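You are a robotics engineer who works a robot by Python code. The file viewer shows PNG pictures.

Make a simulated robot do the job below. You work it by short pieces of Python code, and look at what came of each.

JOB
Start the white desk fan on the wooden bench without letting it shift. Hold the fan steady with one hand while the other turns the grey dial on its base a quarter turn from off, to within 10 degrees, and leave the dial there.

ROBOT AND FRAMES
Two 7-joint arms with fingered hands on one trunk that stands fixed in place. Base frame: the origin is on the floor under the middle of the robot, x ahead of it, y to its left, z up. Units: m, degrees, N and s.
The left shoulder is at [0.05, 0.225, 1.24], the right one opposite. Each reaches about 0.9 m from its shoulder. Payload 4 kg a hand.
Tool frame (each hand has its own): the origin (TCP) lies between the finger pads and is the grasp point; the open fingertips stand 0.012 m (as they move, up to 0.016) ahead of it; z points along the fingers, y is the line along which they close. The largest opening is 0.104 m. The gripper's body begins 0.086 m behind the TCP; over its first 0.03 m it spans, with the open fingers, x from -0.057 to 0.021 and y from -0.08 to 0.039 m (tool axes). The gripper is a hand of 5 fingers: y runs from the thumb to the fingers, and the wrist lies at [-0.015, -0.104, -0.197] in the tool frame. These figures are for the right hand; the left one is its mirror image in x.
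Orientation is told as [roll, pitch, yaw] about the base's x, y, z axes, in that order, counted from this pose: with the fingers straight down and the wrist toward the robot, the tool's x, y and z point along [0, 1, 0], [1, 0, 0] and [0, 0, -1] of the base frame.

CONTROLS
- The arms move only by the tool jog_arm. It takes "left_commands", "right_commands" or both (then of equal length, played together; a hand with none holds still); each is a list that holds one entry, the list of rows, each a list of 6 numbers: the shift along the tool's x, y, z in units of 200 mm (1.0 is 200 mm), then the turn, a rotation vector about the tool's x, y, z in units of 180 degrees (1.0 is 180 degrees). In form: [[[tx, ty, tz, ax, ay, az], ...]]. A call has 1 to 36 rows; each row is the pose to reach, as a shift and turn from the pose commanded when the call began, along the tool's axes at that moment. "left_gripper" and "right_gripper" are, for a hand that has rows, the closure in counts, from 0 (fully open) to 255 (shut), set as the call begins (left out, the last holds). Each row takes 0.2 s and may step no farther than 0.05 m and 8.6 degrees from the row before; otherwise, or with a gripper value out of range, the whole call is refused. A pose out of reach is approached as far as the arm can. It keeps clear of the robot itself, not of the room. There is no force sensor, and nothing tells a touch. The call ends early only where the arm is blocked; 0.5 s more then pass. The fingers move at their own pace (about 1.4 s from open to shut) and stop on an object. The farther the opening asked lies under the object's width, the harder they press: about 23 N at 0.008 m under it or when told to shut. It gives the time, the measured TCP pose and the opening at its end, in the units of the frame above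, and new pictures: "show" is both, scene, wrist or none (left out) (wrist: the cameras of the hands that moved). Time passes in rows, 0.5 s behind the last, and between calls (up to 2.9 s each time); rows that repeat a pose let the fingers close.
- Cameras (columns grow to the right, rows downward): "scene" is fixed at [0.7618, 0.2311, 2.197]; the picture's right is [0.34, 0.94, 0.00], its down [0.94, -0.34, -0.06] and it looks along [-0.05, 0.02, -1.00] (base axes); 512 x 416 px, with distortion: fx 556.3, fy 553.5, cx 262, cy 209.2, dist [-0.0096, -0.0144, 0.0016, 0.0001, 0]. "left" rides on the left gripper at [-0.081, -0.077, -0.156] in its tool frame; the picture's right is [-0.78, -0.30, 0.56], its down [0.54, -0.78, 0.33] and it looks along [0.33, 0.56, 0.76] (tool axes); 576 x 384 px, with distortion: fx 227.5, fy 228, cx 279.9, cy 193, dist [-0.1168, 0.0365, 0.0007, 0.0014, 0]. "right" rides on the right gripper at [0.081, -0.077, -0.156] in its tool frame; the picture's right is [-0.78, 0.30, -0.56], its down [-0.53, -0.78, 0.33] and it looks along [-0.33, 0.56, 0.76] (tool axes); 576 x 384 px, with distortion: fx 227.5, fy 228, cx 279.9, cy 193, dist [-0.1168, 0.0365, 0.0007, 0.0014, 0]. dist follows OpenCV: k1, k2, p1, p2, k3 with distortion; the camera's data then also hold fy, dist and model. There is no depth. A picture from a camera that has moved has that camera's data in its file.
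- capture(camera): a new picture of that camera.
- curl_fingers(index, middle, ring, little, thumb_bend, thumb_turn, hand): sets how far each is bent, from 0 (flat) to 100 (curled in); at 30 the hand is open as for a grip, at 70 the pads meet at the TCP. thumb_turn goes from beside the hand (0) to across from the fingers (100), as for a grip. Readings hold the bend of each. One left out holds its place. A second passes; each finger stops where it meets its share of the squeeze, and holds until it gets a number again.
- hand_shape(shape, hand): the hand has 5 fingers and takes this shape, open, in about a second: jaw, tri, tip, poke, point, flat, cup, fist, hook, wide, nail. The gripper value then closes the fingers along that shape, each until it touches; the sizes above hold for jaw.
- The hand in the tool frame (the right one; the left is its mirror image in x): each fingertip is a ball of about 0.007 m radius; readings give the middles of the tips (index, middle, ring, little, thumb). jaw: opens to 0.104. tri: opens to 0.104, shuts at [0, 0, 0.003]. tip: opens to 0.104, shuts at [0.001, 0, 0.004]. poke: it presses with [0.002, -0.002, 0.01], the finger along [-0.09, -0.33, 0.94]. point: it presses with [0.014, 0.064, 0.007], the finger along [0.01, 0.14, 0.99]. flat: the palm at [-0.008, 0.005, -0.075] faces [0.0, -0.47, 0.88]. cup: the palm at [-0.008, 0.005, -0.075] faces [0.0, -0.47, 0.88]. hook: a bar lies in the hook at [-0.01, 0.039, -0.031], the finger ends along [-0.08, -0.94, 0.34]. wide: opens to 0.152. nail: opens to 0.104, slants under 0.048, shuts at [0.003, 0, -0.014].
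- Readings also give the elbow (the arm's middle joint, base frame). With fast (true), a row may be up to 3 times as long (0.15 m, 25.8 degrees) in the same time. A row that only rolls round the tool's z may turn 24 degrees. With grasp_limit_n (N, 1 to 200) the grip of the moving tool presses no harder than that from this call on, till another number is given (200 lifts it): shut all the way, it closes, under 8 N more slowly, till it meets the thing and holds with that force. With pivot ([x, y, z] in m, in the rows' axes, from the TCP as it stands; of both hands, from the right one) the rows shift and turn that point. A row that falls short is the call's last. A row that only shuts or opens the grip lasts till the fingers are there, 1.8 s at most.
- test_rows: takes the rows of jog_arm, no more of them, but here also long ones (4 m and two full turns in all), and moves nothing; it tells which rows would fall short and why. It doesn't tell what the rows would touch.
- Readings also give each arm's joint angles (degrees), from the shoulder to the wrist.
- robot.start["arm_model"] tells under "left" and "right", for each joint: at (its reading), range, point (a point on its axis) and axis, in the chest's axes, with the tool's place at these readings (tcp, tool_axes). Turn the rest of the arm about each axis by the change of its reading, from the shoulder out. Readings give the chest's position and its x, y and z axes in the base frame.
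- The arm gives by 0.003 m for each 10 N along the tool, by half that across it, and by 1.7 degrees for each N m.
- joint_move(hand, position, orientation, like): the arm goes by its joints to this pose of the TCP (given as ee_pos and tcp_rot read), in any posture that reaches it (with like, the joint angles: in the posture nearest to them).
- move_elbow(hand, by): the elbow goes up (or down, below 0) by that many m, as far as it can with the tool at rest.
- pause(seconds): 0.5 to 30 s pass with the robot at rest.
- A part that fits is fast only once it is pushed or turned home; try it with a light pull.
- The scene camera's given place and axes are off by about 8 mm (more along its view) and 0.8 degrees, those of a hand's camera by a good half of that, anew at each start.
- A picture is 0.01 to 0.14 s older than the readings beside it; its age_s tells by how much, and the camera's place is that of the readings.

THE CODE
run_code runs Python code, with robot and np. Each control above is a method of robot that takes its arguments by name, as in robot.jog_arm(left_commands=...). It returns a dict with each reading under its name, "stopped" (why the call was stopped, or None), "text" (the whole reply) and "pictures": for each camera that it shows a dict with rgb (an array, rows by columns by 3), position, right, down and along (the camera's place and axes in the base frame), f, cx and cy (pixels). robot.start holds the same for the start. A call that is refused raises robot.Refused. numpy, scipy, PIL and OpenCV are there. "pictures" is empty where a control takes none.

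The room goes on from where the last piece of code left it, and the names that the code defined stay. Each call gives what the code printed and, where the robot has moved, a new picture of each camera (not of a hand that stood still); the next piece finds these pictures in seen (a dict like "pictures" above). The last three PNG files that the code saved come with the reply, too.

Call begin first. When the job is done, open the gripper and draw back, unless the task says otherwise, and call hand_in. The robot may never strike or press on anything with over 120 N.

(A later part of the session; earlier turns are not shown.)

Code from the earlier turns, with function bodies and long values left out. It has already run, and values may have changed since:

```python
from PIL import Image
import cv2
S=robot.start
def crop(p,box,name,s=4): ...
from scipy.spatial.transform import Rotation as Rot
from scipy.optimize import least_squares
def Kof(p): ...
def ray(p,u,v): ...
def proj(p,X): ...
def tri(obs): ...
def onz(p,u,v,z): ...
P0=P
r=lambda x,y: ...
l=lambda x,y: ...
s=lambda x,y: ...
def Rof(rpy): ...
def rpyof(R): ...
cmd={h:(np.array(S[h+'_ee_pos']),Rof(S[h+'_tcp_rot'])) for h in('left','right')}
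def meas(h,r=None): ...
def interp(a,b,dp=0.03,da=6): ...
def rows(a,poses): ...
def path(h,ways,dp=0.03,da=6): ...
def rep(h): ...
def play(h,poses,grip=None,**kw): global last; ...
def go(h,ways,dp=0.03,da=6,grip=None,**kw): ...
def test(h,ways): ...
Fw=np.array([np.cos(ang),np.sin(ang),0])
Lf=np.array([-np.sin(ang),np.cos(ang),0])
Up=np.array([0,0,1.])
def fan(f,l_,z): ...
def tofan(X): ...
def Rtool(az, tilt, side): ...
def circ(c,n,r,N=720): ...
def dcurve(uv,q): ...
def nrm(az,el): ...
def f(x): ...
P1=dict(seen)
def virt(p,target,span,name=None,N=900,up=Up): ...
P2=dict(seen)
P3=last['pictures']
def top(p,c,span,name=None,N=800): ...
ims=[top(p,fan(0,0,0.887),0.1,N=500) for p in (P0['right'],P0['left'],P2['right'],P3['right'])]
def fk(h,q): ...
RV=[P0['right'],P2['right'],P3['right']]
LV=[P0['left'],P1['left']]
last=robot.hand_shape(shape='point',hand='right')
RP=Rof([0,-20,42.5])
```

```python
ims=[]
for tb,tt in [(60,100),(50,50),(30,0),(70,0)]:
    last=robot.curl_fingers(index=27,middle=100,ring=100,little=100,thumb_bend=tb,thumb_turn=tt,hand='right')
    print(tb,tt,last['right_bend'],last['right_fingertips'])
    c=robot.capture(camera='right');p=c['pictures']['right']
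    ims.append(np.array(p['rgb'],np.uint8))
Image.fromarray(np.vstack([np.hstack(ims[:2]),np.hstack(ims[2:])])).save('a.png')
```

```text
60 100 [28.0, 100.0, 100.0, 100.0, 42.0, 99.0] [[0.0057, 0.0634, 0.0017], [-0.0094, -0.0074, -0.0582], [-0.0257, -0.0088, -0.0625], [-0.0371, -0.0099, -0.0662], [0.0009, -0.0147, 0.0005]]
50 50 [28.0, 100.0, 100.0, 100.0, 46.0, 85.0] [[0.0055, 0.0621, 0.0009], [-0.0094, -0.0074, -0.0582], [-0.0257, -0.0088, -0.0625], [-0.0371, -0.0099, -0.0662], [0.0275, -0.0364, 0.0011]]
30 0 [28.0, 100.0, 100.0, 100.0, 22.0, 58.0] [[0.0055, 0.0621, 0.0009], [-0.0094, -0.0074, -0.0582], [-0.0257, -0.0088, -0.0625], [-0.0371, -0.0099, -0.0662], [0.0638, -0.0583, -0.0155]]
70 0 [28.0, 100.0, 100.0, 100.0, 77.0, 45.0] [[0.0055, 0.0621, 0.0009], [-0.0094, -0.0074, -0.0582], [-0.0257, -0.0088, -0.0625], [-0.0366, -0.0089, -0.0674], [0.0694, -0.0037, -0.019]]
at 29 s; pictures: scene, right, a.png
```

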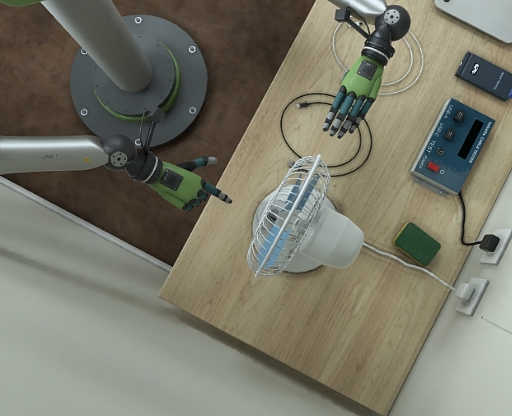

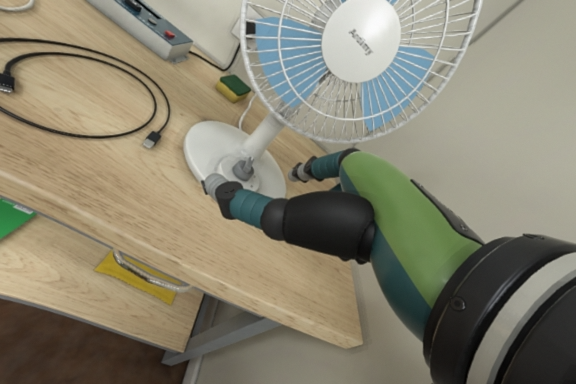

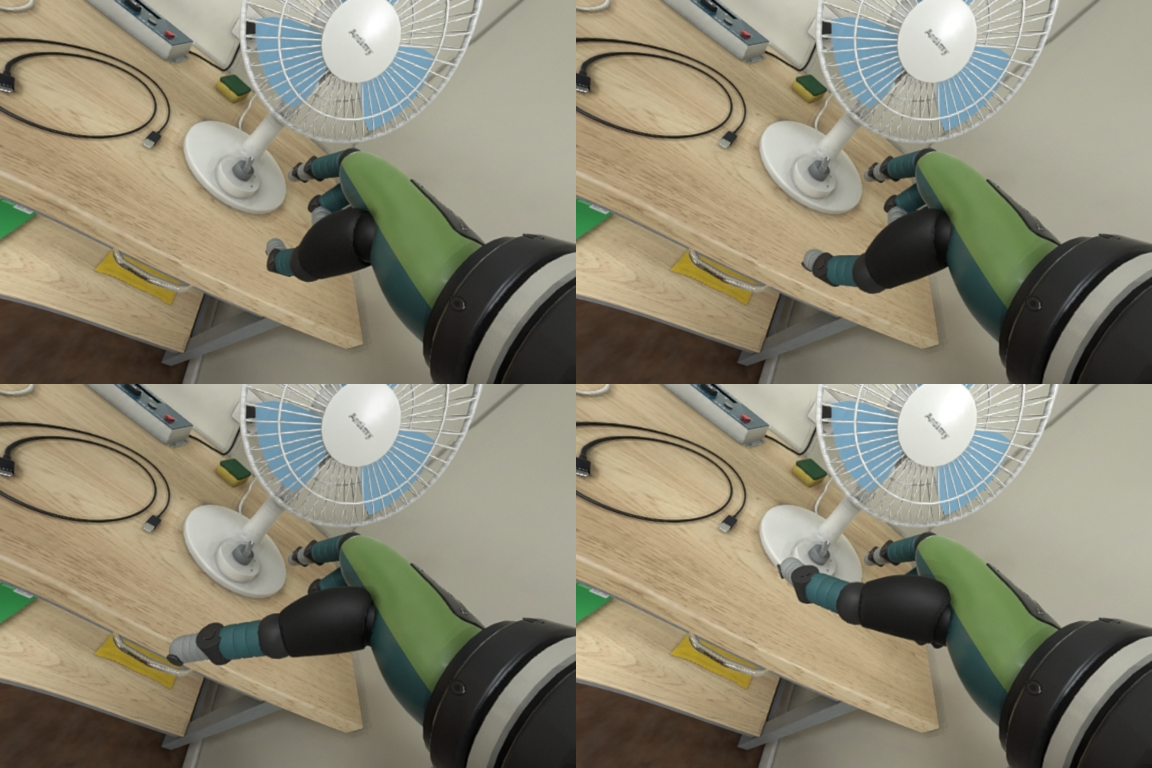

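```python
last=robot.curl_fingers(index=27,middle=100,ring=100,little=100,thumb_bend=62,thumb_turn=100,hand='right')
last=robot.pause(seconds=1)
print(last['right_bend'],last['right_fingertips'])
TIP=np.array([0.0057,0.063,0.0012])
def tippose(X,R): return (X-R@TIP,R)
for X,rpy in [(fan(-0.065,-0.04,0.955),[0,-20,42.5]),(fan(-0.085,-0.07,0.975),[0,-10,15]),(fan(-0.085,-0.09,0.975),[0,-20,70])]:
    w=[tippose(X,Rof(rpy))];t=test('right',w);print(t.split('\n')[0])
    if 'every row is in reach' in t:
        go('right',w,dp=0.02,da=5);last=robot.pause(seconds=0.5)
        c=robot.capture(camera='right');RV.append(c['pictures']['right']);print(tofan(last['right_elbow']))
ims=[virt(p,fan(0,0,0.895),0.1,N=450)['rgb'] for p in RV]
while len(ims)%4:ims.append(ims[0]*0)
Image.fromarray(np.vstack([np.hstack(ims[i:i+4]) for i in range(0,len(ims),4)])).save('a.png')
```

```text
[28.0, 100.0, 100.0, 100.0, 45.0, 100.0] [[0.0055, 0.0621, 0.0009], [-0.0094, -0.0074, -0.0582], [-0.0257, -0.0088, -0.0625], [-0.0368, -0.0108, -0.0671], [0.0003, -0.0192, 0.0037]]
every row is in reach
right pos [0.6482 0.1707 0.9352] rot [0.1, -20.1, 42.7] err mm [0.1984 2.5796 0.6196] deg 0.27 open 0.0665 q [85.3, 3.7, -110.8, 70.5, 35.9, -24.6, 68.2] elb [0.398, -0.228, 1.2052] stop None
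[-0.5765 -0.1689  1.2052]
every row is in reach
right pos [0.6341 0.1564 0.9661] rot [0.3, -9.7, 15.1] err mm [-0.8679  1.0522  0.8581] deg 0.45 open 0.0665 q [89.1, -1.9, -106.1, 72.3, 46.0, -56.6, 79.9] elb [0.3994, -0.1928, 1.2281] stop None
[-0.5517 -0.1438  1.2281]
every row is in reach
right pos [0.6914 0.1043 0.9533] rot [0.2, -20.3, 70.1] err mm [-0.7026  0.0457 -1.2804] deg 0.39 open 0.0665 q [73.3, 7.6, -80.8, 47.9, 115.8, -39.0, -53.1] elb [0.3878, -0.2516, 1.143] stop None
[-0.6    -0.1794  1.143 ]
at 38 s; pictures: scene, right, a.png
```

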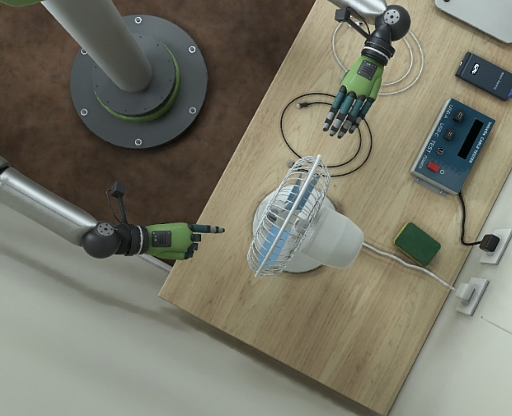

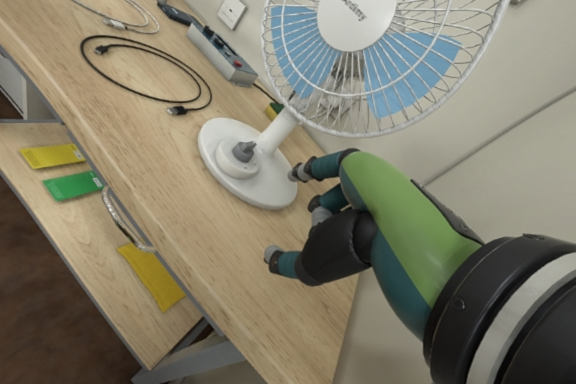

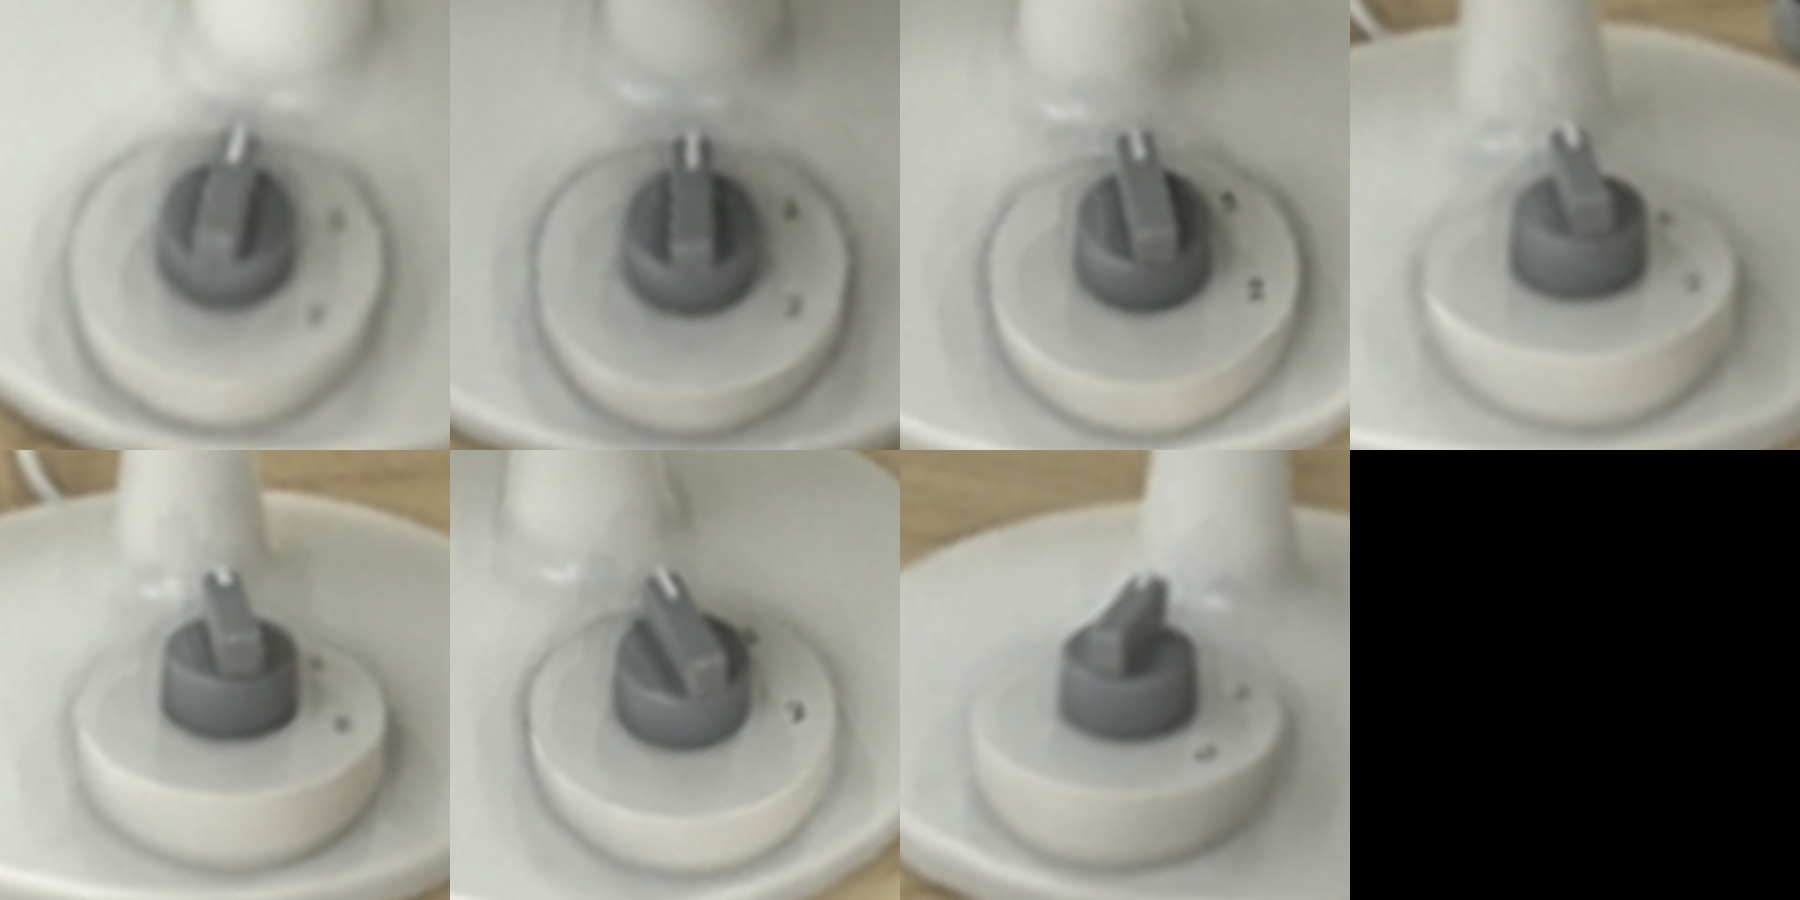

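```python
VV=[virt(p,fan(0,0,0.895),0.1,N=450) for p in RV]
pk={0:dict(m=(237,145),n=(217,235),d1=(337,219),d2=(316,316)),
1:dict(m=(692,150),n=(691,241),d1=(790,211),d2=(793,306)),
2:dict(m=(1138,144),n=(1155,231),d1=(1229,202),d2=(1256,290)),
3:dict(m=(1571,134),n=(1592,201),d1=(1666,218),d2=(1692,283)),
4:dict(m=(224,577),n=(239,637),d1=(316,664),d2=(342,724)),
5:dict(m=(667,583),n=(706,659),d1=(752,637),d2=(796,712)),
6:dict(m=(1143,581),n=(1108,636),d1=(1242,692),d2=(1206,753))}
OB=[]
for i,dd in pk.items():
    for k,(u,v) in dd.items():
        o,d=ray(VV[i],u-450*(i%4),v-450*(i//4));OB.append((i,k,proj(RV[i],o+d)[0]))
def corr(p,x,e=np.zeros(6)):
    A=np.stack([p['right'],p['down'],p['along']],1)
    A2=A@Rot.from_rotvec(x[3:6]+e[3:]).as_matrix()
    q=dict(p);q['position']=np.array(p['position'])+A@(x[:3]+e[:3]);q['right'],q['down'],q['along']=A2.T
    return q
names=['m','n','d1','d2']
def model(x):
    c=fan(x[0],x[1],0);a=x[2];u=Fw*np.cos(a)+Lf*np.sin(a);w=np.cross(Up,u)
    dd=lambda t:c+x[5]*(u*np.cos(t)-w*np.sin(t))+Up*x[3]
    return dict(m=c+u*x[6]+Up*x[4],n=c-u*x[7]+Up*x[4],d1=dd(np.radians(60)),d2=dd(np.radians(120)))
def fres(x):
    M=model(x);out=[]
    cs=[corr(RV[i],x[8:14],x[14+6*i:20+6*i]) for i in range(7)]
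    for i,k,uv in OB: out+=list((proj(cs[i],M[k])[0]-uv)/0.35)
    out+=list(x[8:11]/0.003)+list(x[11:14]/np.radians(0.35))
    for i in range(7): out+=list(x[14+6*i:17+6*i]/0.0008)+list(x[17+6*i:20+6*i]/np.radians(0.15))
    return np.array(out)
x0=np.r_[0,0,0,.887,.913,.026,.01,.013,np.zeros(6+42)]
res=least_squares(fres,x0,x_scale=0.001);xr=res.x
sd=np.sqrt(np.diag(np.linalg.inv(res.jac.T@res.jac)))
print(xr[:8],sd[:8],np.degrees(xr[2]));print(xr[8:11],np.degrees(xr[11:14]),sd[8:11]);print(np.round(res.fun[:56]*.35,1));print(np.round(res.fun[56:],1))
RP=Rof([0,-20,38])
go('right',[tippose(fan(-0.085,-0.04,0.965),RP)],dp=0.02,da=5)
```

```text
[-0.002  -0.0017 -0.0045  0.8857  0.9108  0.026   0.0111  0.014 ] [0.0019 0.0011 0.0085 0.002  0.0018 0.0003 0.0007 0.0007] -0.2550863087052856
[-0.0009  0.0012  0.0006] [-0.157  -0.0265  0.0703] [0.0015 0.0016 0.0024]
[ 0.2 -0.1 -0.2 -0.   0.   0.2  0.1 -0.1 -0.1 -0.   0.3  0.1 -0.1 -0.
 -0.   0.  -0.1  0.2 -0.  -0.2  0.3 -0.1 -0.2  0.2 -0.3  0.4  0.4 -0.3
 -0.  -0.1  0.1 -0.1 -0.4  0.1  0.3  0.   0.2 -0.1 -0.2  0.  -0.5 -0.1
  0.2  0.1 -0.  -0.1  0.3  0.   0.3  0.4 -0.2 -0.6 -0.2  0.3 -0.  -0. ]
[-0.3  0.4  0.2 -0.4 -0.1  0.2  0.2 -0.2  0.   0.2  0.4  0.3  0.1  0.
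 -0.  -0.   0.  -0.1 -0.3  0.1 -0.1 -0.2 -0.2  0.1  0.5 -0.5  0.2  0.5
  0.5  0.1 -0.2  0.5  0.1 -0.4 -0.3 -0.1  0.1  0.2 -0.  -0.   0.1 -0.3
 -0.5 -0.  -0.2 -0.2 -0.5  0.1]
right pos [0.6293 0.1572 0.9448] rot [0.2, -19.9, 38.1] err mm [-0.5901 -0.6918  0.2196] deg 0.27 open 0.0665 q [75.7, 8.8, -94.6, 78.8, 30.1, -38.9, 59.9] elb [0.3866, -0.2604, 1.1525] stop None
at 40 s; pictures: scene, right
```

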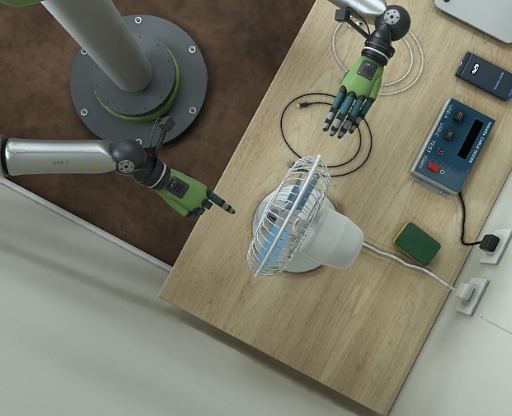

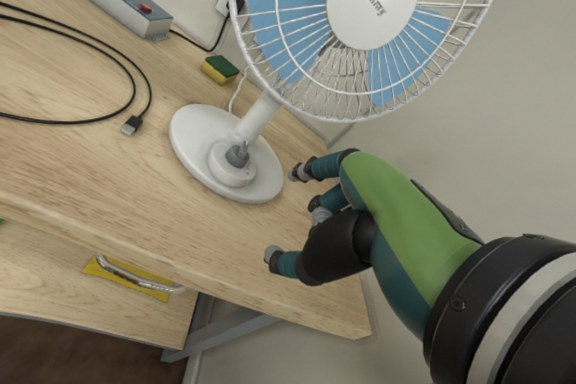

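```python
XC=xr[8:14].copy()
DC=fan(xr[0],xr[1],0);ZP,ZT=xr[3],xr[4]
def hc(c,z,r,N=90): return circ(np.array([c[0],c[1],z]),Up,r,N)
def draw(V,curves,col=(255,0,0)):
    im=V['rgb'].copy()
    for C in curves:
        uv=proj(V,C);cv2.polylines(im,[np.round(uv*8).astype(np.int32)],False,col,1,cv2.LINE_AA,3)
    return im
def ridge(a,w=0.0045,L=0.014,z=None):
    z=ZT if z is None else z
    u=Fw*np.cos(np.radians(a))-Lf*np.sin(np.radians(a));v=np.cross(Up,u)
    return np.array([DC+Up*z+u*L*i+v*w*j for i,j in[(1,1),(1,-1),(-1,-1),(-1,1),(1,1)]])
ST=fan(0.063,-0.002,0)
def wires(a=0): return [hc(DC,ZP,.035),hc(DC,ZP+.0005,.015),hc(DC,.9,.015),ridge(a),hc(ST,.862,.105)]+[hc(ST,z,.0175) for z in(.9,.93,.96,.99)]+[circ(fan(0.0228,-0.002,1.1179),Fw,.1311)]
ims=[draw(virt(p,fan(0.03,0,0.925),0.2,N=600),wires()) for p in (corr(RV[4],XC),corr(RV[5],XC),corr(RV[6],XC),corr(RV[3],XC),LV[1],LV[0])]
Image.fromarray(np.vstack([np.hstack(ims[:3]),np.hstack(ims[3:])])).save('a.png')
```

```text
at 40 s; pictures: a.png
```

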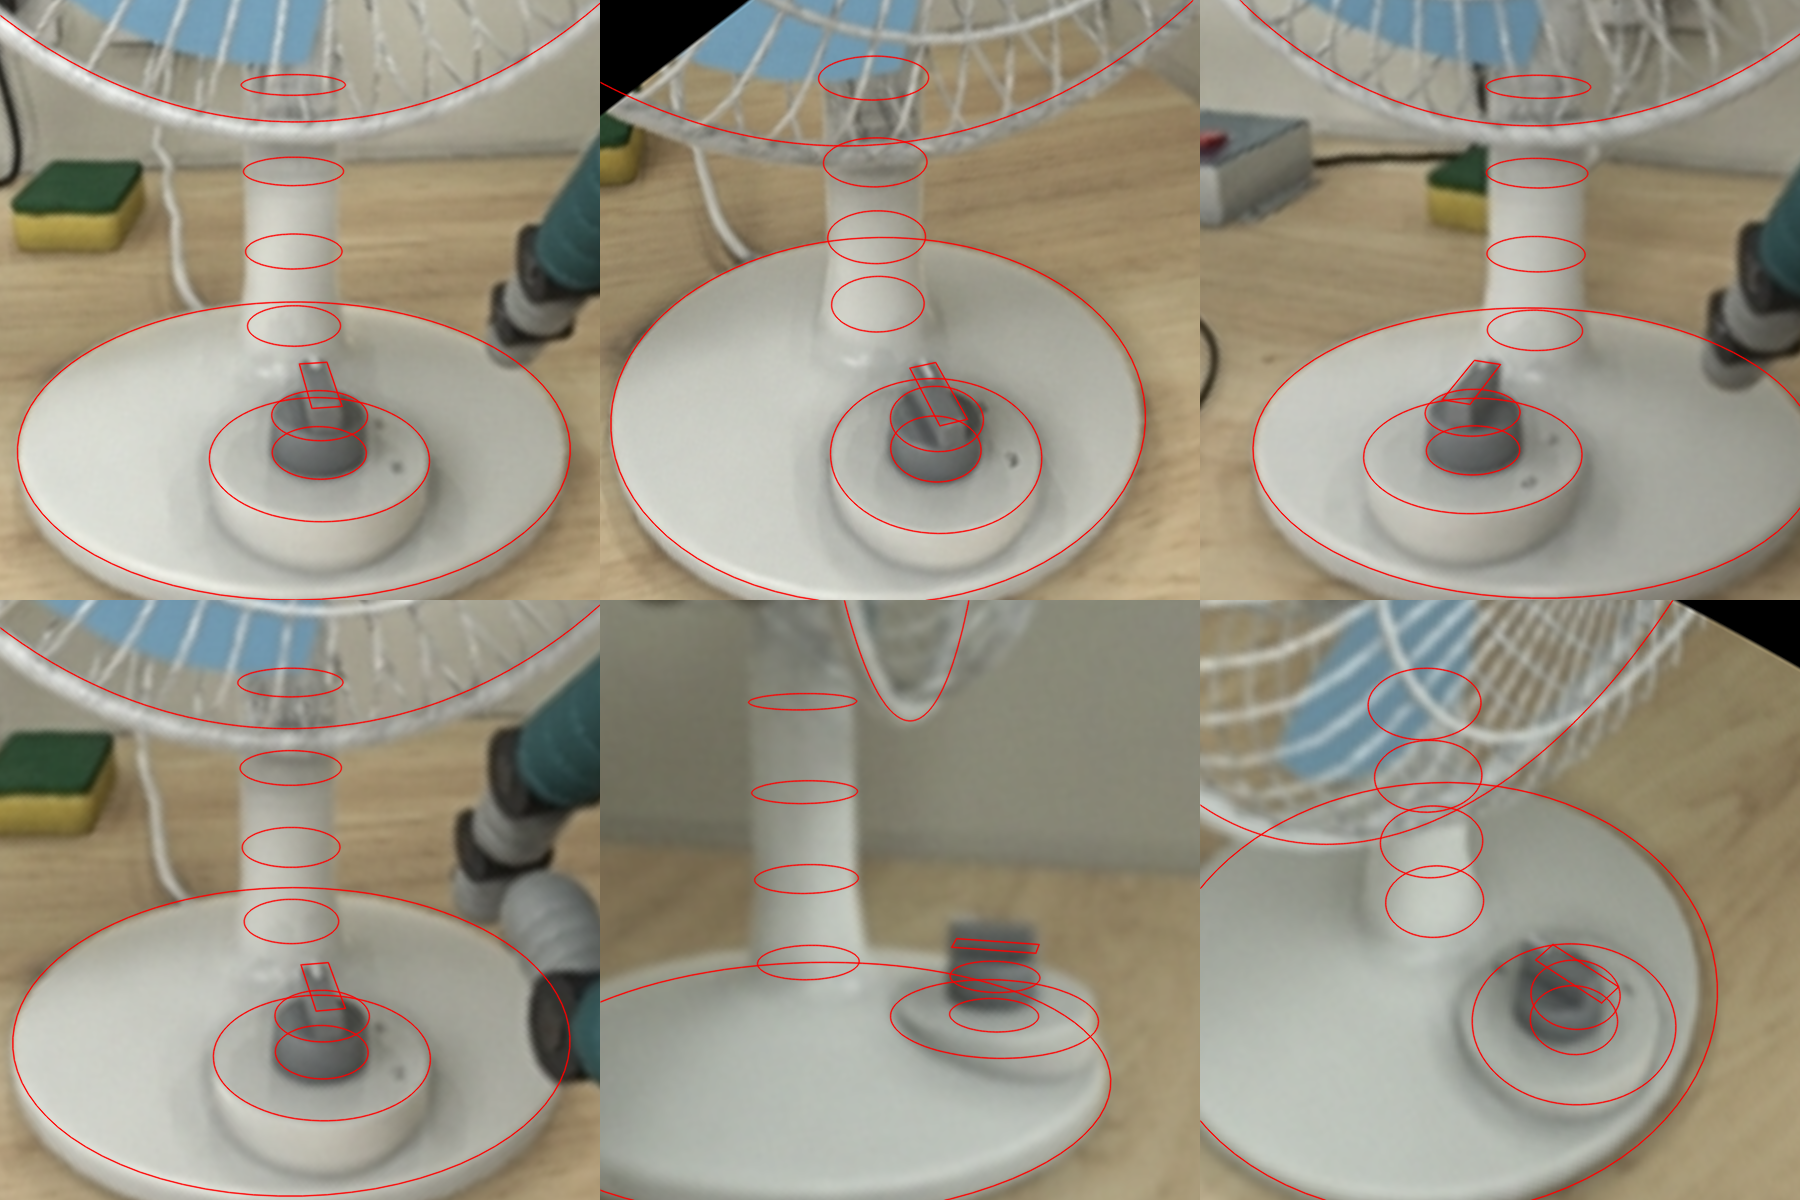

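```python
ST=fan(0.063,-0.0015,0)
RG=Rtool(-100,86,'left');G=ST+Up*0.945-RG[:,2]*0.001
pre=lambda b,dz=0:(G-RG[:,2]*b+Up*dz,RG)
w=[pre(0.19,0.03),pre(0.11,0),pre(0)]
print(test('left',w))
last=robot.hand_shape(shape='tri',hand='left');print(last['left_bend'],last['left_fingertips'])
go('left',[pre(0.19,0.03)],dp=0.02,da=5,grip=90)
print(tofan(last['left_elbow']),last['left_fingertips'])
```

```text
every row is in reach
left fingertips at the last pose, as now bent (base frame): [[0.806, 0.356, 0.949], [0.807, 0.357, 0.932], [0.805, 0.361, 0.916], [0.792, 0.377, 0.902], [0.707, 0.294, 0.944]]
[31.0, 30.0, 94.0, 92.0, 30.0, 97.0] [[-0.0087, 0.0578, 0.0029], [0.0092, 0.0587, 0.004], [0.0259, -0.0075, -0.0527], [0.0365, -0.0093, -0.0554], [-0.0002, -0.0594, 0.0016]]
left pos [0.6535 0.4876 0.987 ] rot [-85.8, 0.1, 32.5] err mm [-0.5876 -0.5516 -1.3235] deg 0.22 open 0.0673 q [21.3, 37.6, 11.7, 60.0, 112.2, -47.2, 3.7] elb [0.1694, 0.442, 0.9916] stop None
[-0.2924  0.4796  0.9916] [[-0.0091, 0.0417, 0.0043], [0.0091, 0.0411, 0.0042], [0.0252, -0.0064, -0.055], [0.0374, -0.0079, -0.0603], [0.0006, -0.0414, 0.0033]]
at 45 s; pictures: scene, left
```

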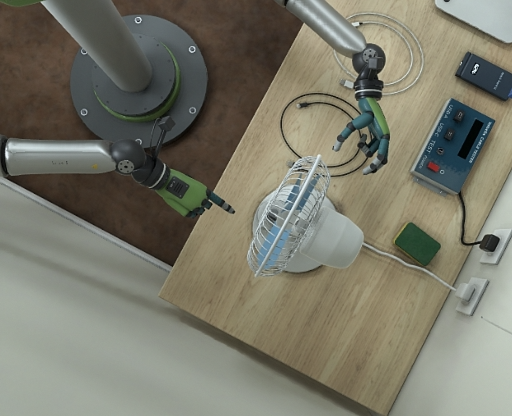

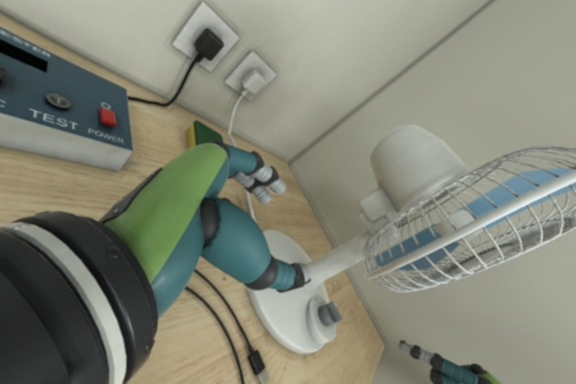

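```python
LV.append(seen['left']); SC0=[P0['scene'],seen['scene']]
go('left',[pre(0.14,0),pre(0.06)],dp=0.01,da=5)
c=robot.capture(camera='right');RB=c['pictures']['right']
c=robot.capture(camera='left');LV.append(c['pictures']['left'])
Image.fromarray(draw(virt(corr(RB,XC),fan(0.03,0.08,0.95),0.4,N=900),wires())).save('a.png')
Image.fromarray(draw(virt(LV[-1],fan(0.05,0.0,0.94),0.25,N=900),wires())).save('b.png')
```

```text
left pos [0.7243 0.379  0.9466] rot [-86.0, -0.1, 32.5] err mm [ 0.5336  0.2222 -2.6551] deg 0.10 open 0.0673 q [29.0, 26.4, 4.1, 54.9, 107.7, -38.3, -1.3] elb [0.2197, 0.384, 0.974] stop None
at 49 s; pictures: scene, left, a.png, b.png
```

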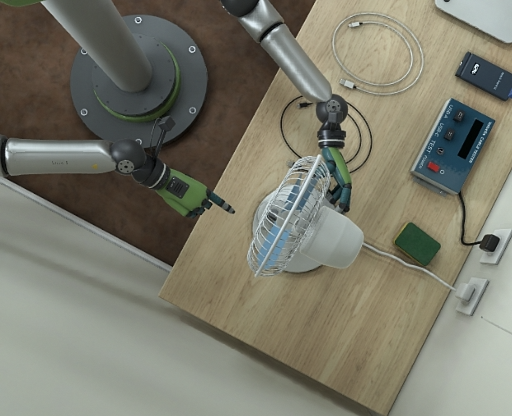

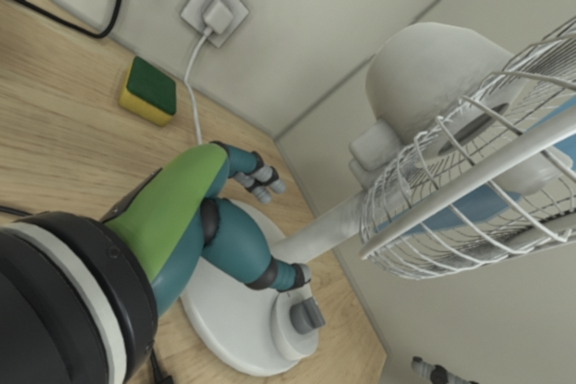

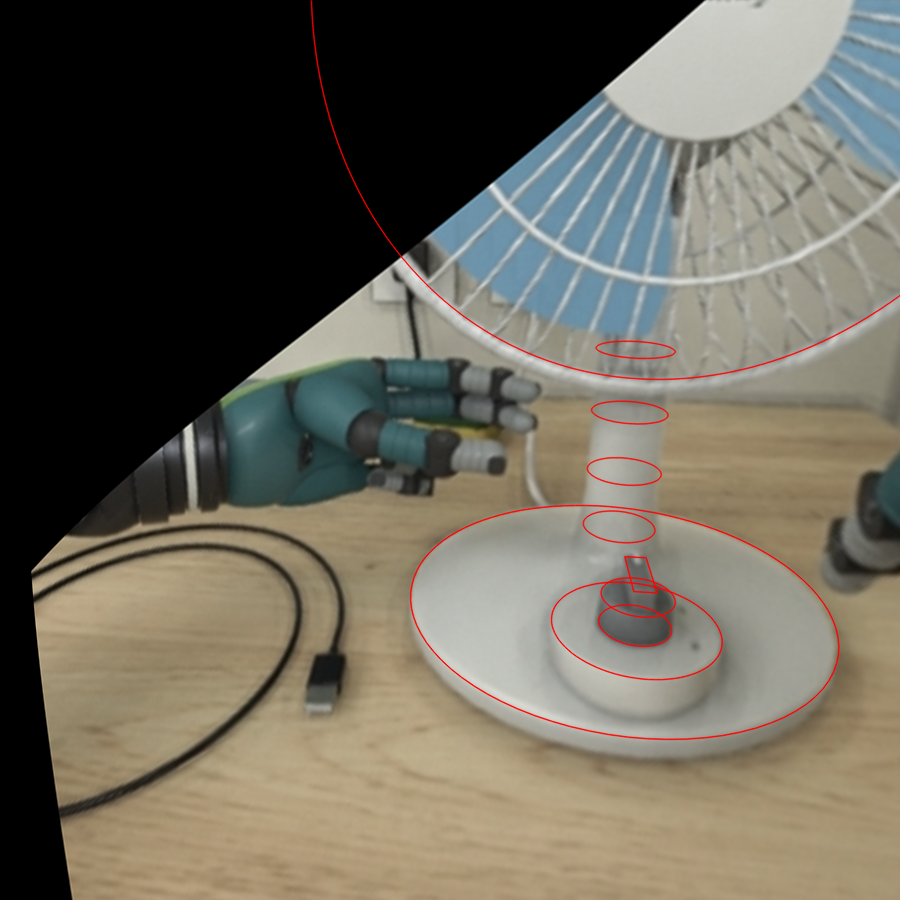

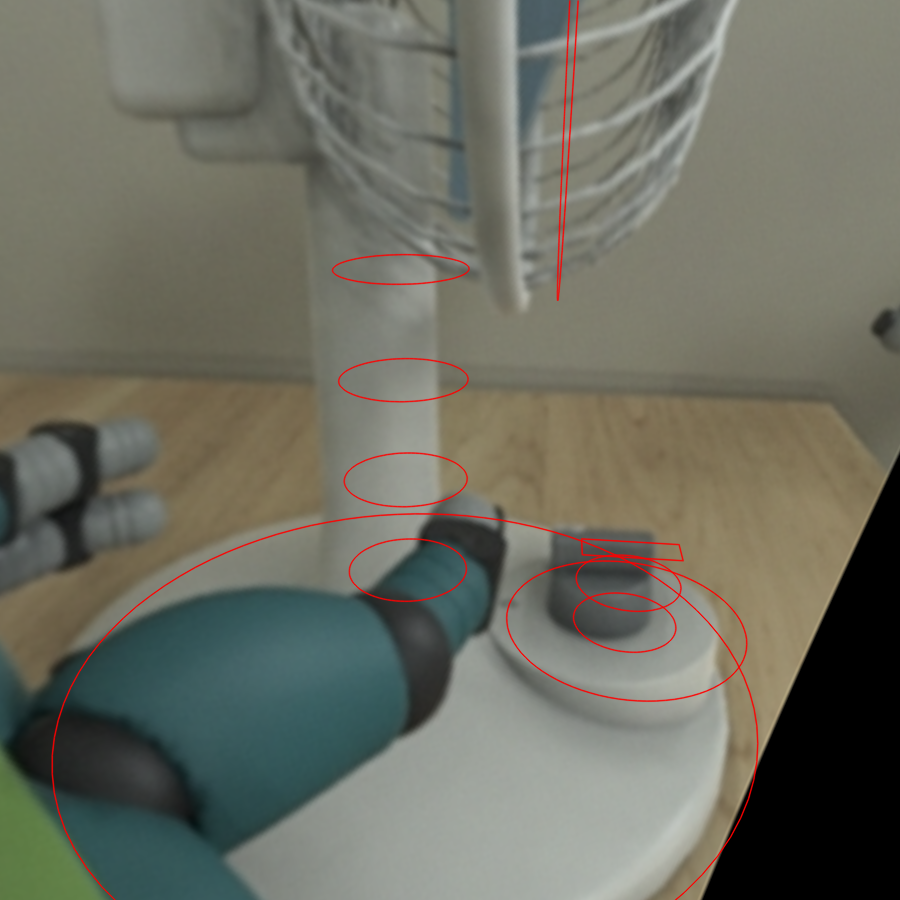

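```python
def tips(h,r=None):
    r=r or last;p,R=meas(h,r);return p+np.array(r[h+'_fingertips'])@R.T
def ball(V,X,r=0.007): return circ(X,X-V['position'],r,40)
tl=tips('left');tr=tips('right')
ims=[]
for p in LV:
    V=virt(p,fan(0,0,0.895),0.1,N=450);ims.append(V['rgb'])
row2=[]
for X in (tl[0],tl[4]):
    V=virt(LV[-1],X,0.08,N=450);row2.append(draw(V,[ball(V,t) for t in tl[[0,1,4]]]))
V=virt(corr(RB,XC),(tl[0]+tl[4])/2,0.1,N=450);row2.append(draw(V,[ball(V,t) for t in tl[[0,1,4]]]))
V=virt(corr(RB,XC),tr[0],0.08,N=450);row2.append(draw(V,[ball(V,t) for t in tr[[0]]]))
Image.fromarray(np.vstack([np.hstack(ims),np.hstack(row2)])).save('a.png')
```

```text
at 49 s; pictures: a.png
```

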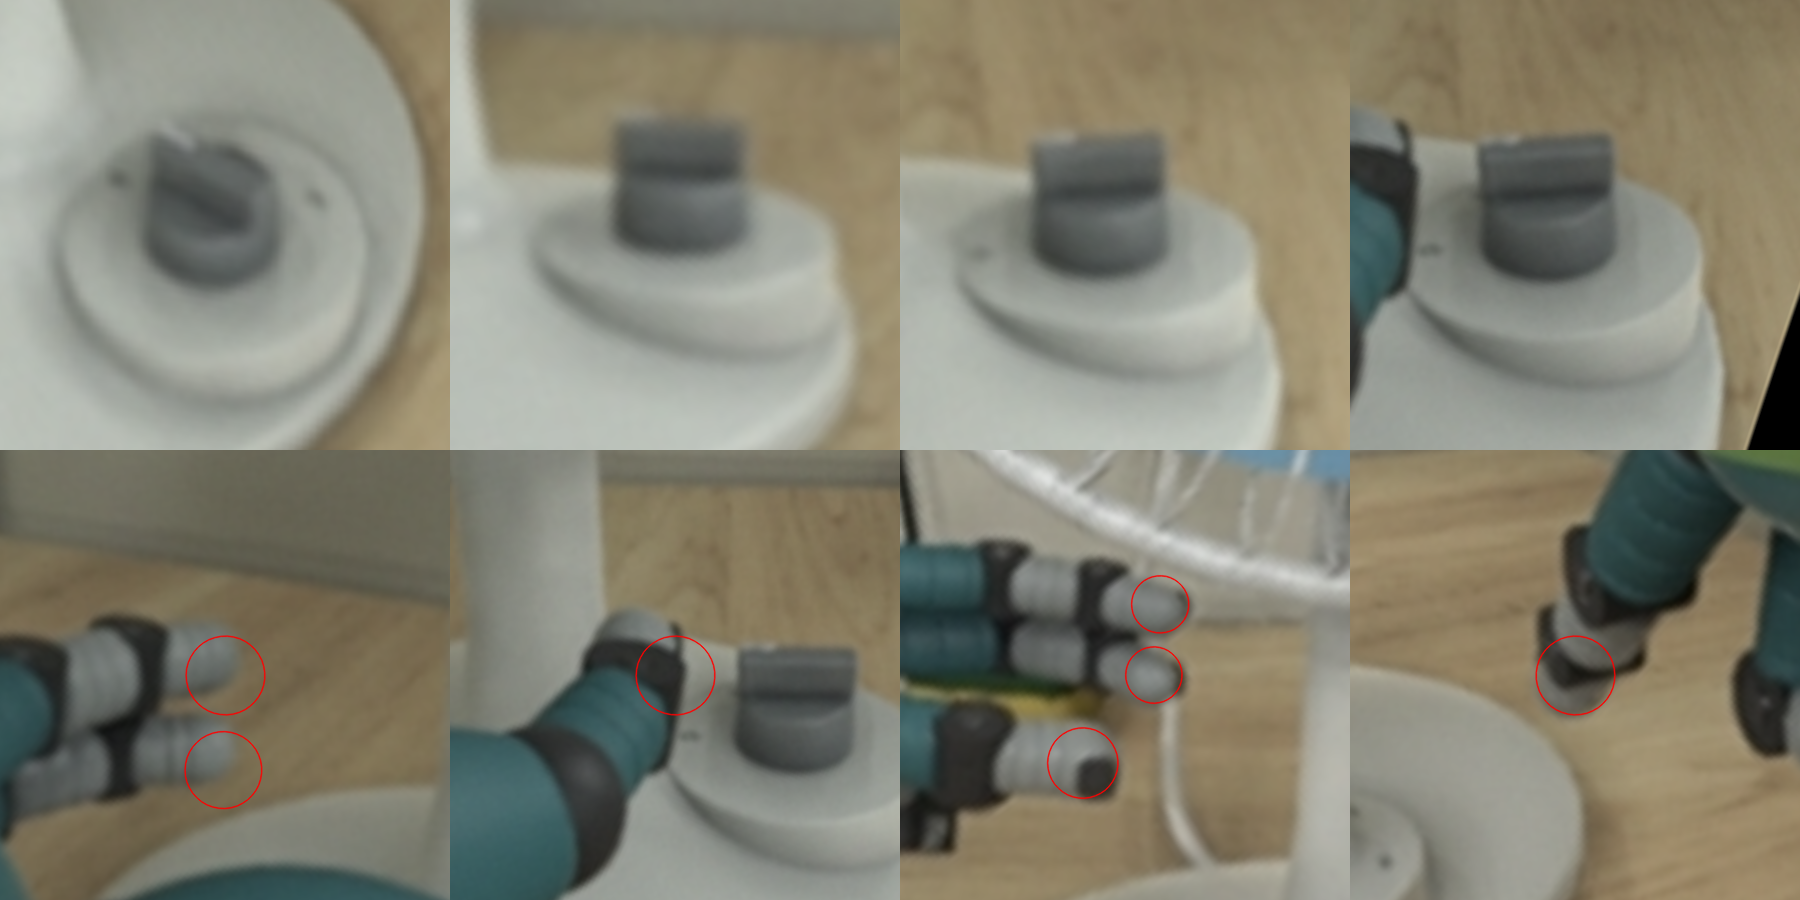

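```python
M=model(xr);M['d0']=DC+Fw*xr[5]+Up*ZP
LO=[]
def addL(i,tgt,span,u,v,X):
    V=virt(LV[i],tgt,span,N=450);o,d=ray(V,u,v);LO.append((i,proj(LV[i],o+d)[0],X))
t0=fan(0,0,0.895)
for i,u,v,k in [(0,176,135,'m'),(0,119,179,'d0'),(0,316,197,'d2'),(1,188,113,'m'),(2,155,139,'m'),(2,80,254,'d0'),(3,152,140,'m'),(3,80,249,'d0')]: addL(i,t0,0.1,u,v,M[k])
addL(3,tl[0],0.08,199,208,tl[0]);addL(3,tl[0],0.08,197,300,tl[1]);addL(3,tl[4],0.08,186,199,tl[4])
def fl(x):
    out=[]
    for i,uv,X in LO: out+=list((proj(corr(LV[i],x[:6],x[6+6*i:12+6*i]),X)[0]-uv)/0.5)
    out+=list(x[:3]/0.004)+list(x[3:6]/np.radians(0.5))
    for i in range(4): out+=list(x[6+6*i:9+6*i]/0.0008)+list(x[9+6*i:12+6*i]/np.radians(0.15))
    return np.array(out)
res=least_squares(fl,np.zeros(30),x_scale=0.001);XL=res.x[:6].copy();print(XL[:3],np.degrees(XL[3:]),np.round(res.fun,1))
go('left',[pre(0.025,0.001)],dp=0.008,da=5)
def look(span=0.2,tgt=None,a=0,name='a.png',N=800):
    global cR,cL
    tgt=fan(0.03,0,0.925) if tgt is None else tgt
    cR=robot.capture(camera='right')['pictures']['right'];cL=robot.capture(camera='left')['pictures']['left']
    ims=[draw(virt(p,tgt,span,N=N),wires(a)) for p in (corr(cR,XC),corr(cL,XL))]
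    Image.fromarray(np.hstack(ims)).save(name)
look(0.3,fan(0.03,0.03,0.94))
```

```text
[-0.0022  0.0056 -0.005 ] [0.0045 0.5137 0.4905] [-1.   0.4  1.  -0.5 -0.2 -0.5  0.5  0.3 -2.  -1.2  1.8  1.2 -2.7 -1.4
  2.   2.   0.9 -1.1  0.9 -0.4 -0.8  1.1 -0.5  1.4 -1.2  0.   1.   1.
 -0.3 -0.5  0.1  0.6 -0.3 -0.6  0.4  0.2 -0.1 -0.3  0.7  0.1 -0.3  0.
  0.2  0.  -0.4  0.1  0.   0.5 -0.4 -0.3  0.3  0.8]
left pos [0.7413 0.3506 0.9471] rot [-85.8, 0.0, 32.6] err mm [-1.2261  1.269  -0.7137] deg 0.22 open 0.0673 q [31.0, 23.7, 2.3, 54.1, 105.7, -35.8, -1.0] elb [0.234, 0.3666, 0.9741] stop None
at 50 s; pictures: scene, left, a.png
```

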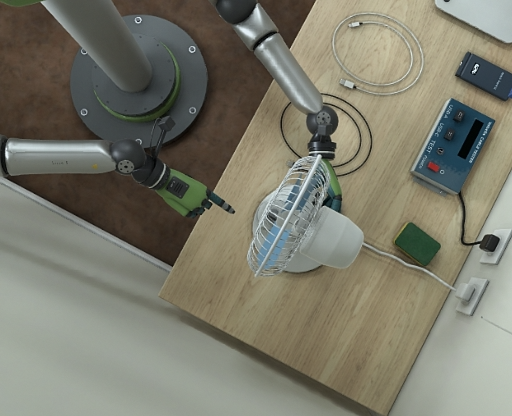

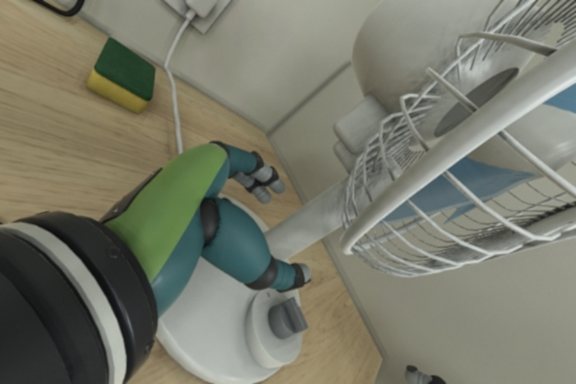

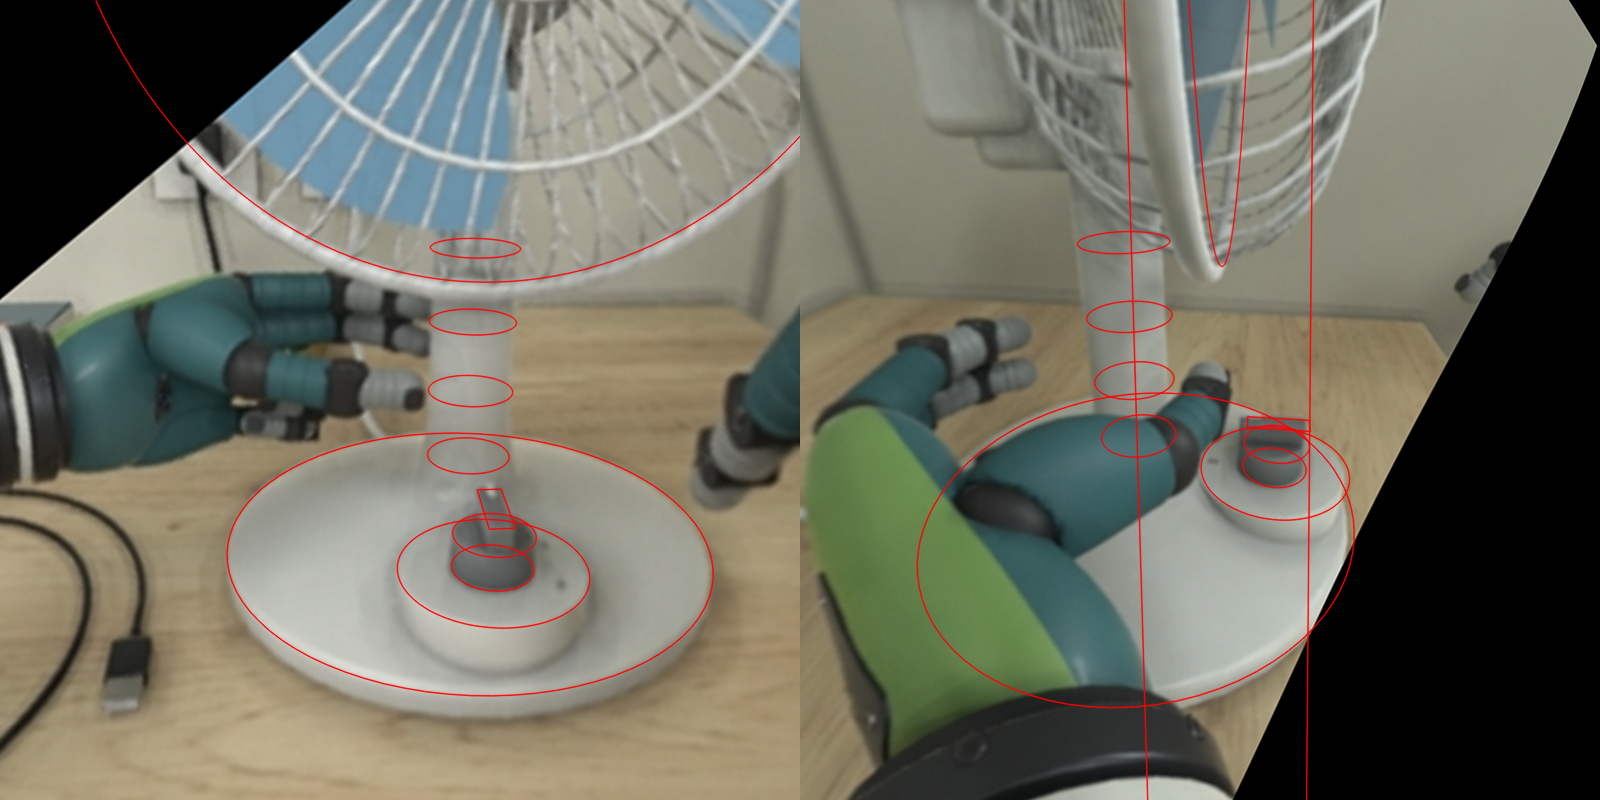

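```python
ST=fan(0.0645,-0.0015,0);G=ST+Up*0.945-RG[:,2]*0.001
go('left',[pre(0.0,0.001)],dp=0.005,da=5)
play('left',[cmd['left']]*4,grip=135)
print(tofan(tips('left')))
def wires(a=0): return [hc(DC,ZP,.035),hc(DC,ZP+.0005,.015),hc(DC,.9,.015),ridge(a),hc(ST,.862,.105)]+[hc(ST,z,.0168) for z in(.945,)]
look(0.16,fan(0.05,0.0,0.935))
```

```text
left pos [0.7558 0.3296 0.9446] rot [-85.8, 0.0, 32.6] err mm [-1.2318  0.289  -1.4698] deg 0.22 open 0.0673 q [33.0, 21.5, 1.5, 52.1, 104.8, -34.5, -2.1] elb [0.2447, 0.353, 0.9777] stop None
left pos [0.7558 0.3296 0.9446] rot [-85.8, 0.0, 32.6] err mm [-1.2318  0.289  -1.4698] deg 0.22 open 0.0491 q [33.0, 21.5, 1.5, 52.2, 104.7, -34.5, -2.0] elb [0.2447, 0.353, 0.9777] stop None
[[ 0.0949 -0.0094  0.9534]
 [ 0.0946 -0.0078  0.936 ]
 [ 0.0674  0.0575  0.9235]
 [ 0.0671  0.0643  0.9137]
 [ 0.0309  0.0031  0.9444]]
at 53 s; pictures: scene, left, a.png
```

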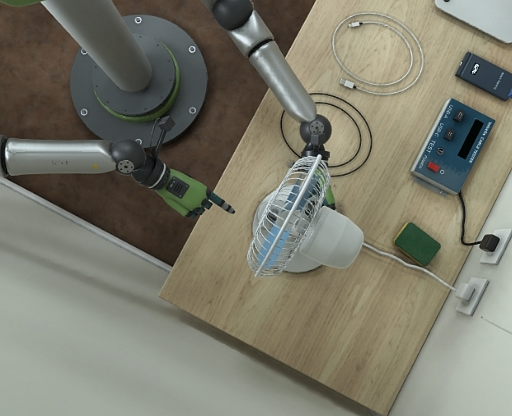

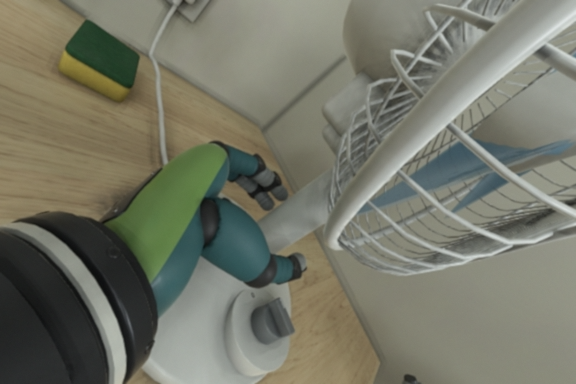

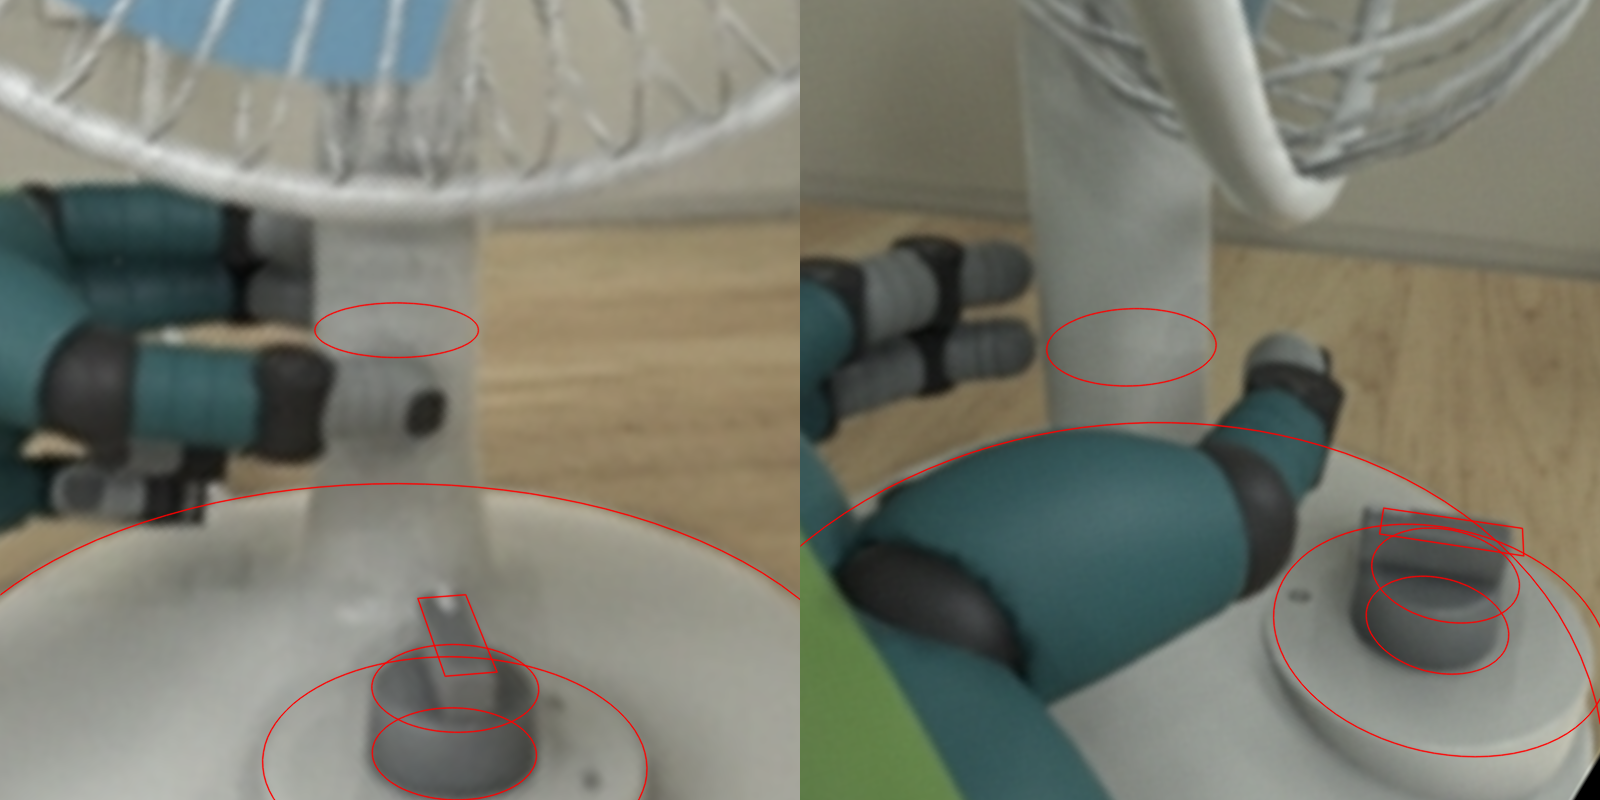

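```python
base_R=cR;base_S=robot.capture(camera='scene')['pictures']['scene']
p,R=cmd['left'];go('left',[(p+Fw*0.002+Lf*0.0005,R)])
print(tofan(tips('left'))[[0,1,4]])
play('left',[cmd['left']]*14,grip=255,grasp_limit_n=4)
print(last['left_bend'],tofan(tips('left'))[[0,1,4]])
look(0.16,fan(0.05,0.0,0.935))
def shift(p0,p1,box):
    g=lambda p:cv2.GaussianBlur(cv2.cvtColor(np.array(p['rgb'],np.uint8),cv2.COLOR_RGB2GRAY).astype(np.float32),(0,0),0.8)
    a,b=g(p0),g(p1);x0,y0,x1,y1=box
    W=np.array([[1,0,x0],[0,1,y0]],np.float32)
    cc,W=cv2.findTransformECC(a[y0:y1,x0:x1].copy(),b,W,cv2.MOTION_TRANSLATION,(3,100,1e-5),None,1)
    return np.round(W[:,2]-[x0,y0],2),round(cc,3)
print('dial px',shift(base_R,cR,(205,140,262,190)),'cage',shift(base_R,cR,(300,10,440,110)),'bench',shift(base_R,cR,(70,240,200,310)))
sc1=robot.capture(camera='scene')['pictures']['scene'];print('scene',shift(P0['scene'],sc1,(245,225,370,280)))
```

```text
left pos [0.7575 0.3305 0.9445] rot [-85.8, 0.1, 32.6] err mm [-0.6685 -0.5308 -1.5698] deg 0.24 open 0.0491 q [33.4, 21.4, 1.7, 51.3, 104.9, -34.8, -2.5] elb [0.2454, 0.3522, 0.9791] stop None
[[ 0.0968 -0.0099  0.9532]
 [ 0.0964 -0.0083  0.9358]
 [ 0.0328  0.0026  0.9443]]
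left pos [0.7578 0.3307 0.9449] rot [-85.8, 0.0, 32.6] err mm [-0.3685 -0.3308 -1.1698] deg 0.22 open 0.0301 q [33.5, 21.4, 1.6, 51.3, 104.9, -34.8, -2.5] elb [0.2467, 0.3545, 0.9795] stop None
[60.0, 60.0, 100.0, 100.0, 57.0, 100.0] [[ 0.0848 -0.0079  0.9536]
 [ 0.0868 -0.007   0.9352]
 [ 0.0419  0.0012  0.9452]]
dial px (array([-0.02,  0.02]), 0.999) cage (array([ 0.07, -0.04]), 0.998) bench (array([-0.  ,  0.01]), 0.999)
scene (array([-0.06,  0.04]), 0.934)
at 58 s; pictures: scene, left, a.png
```

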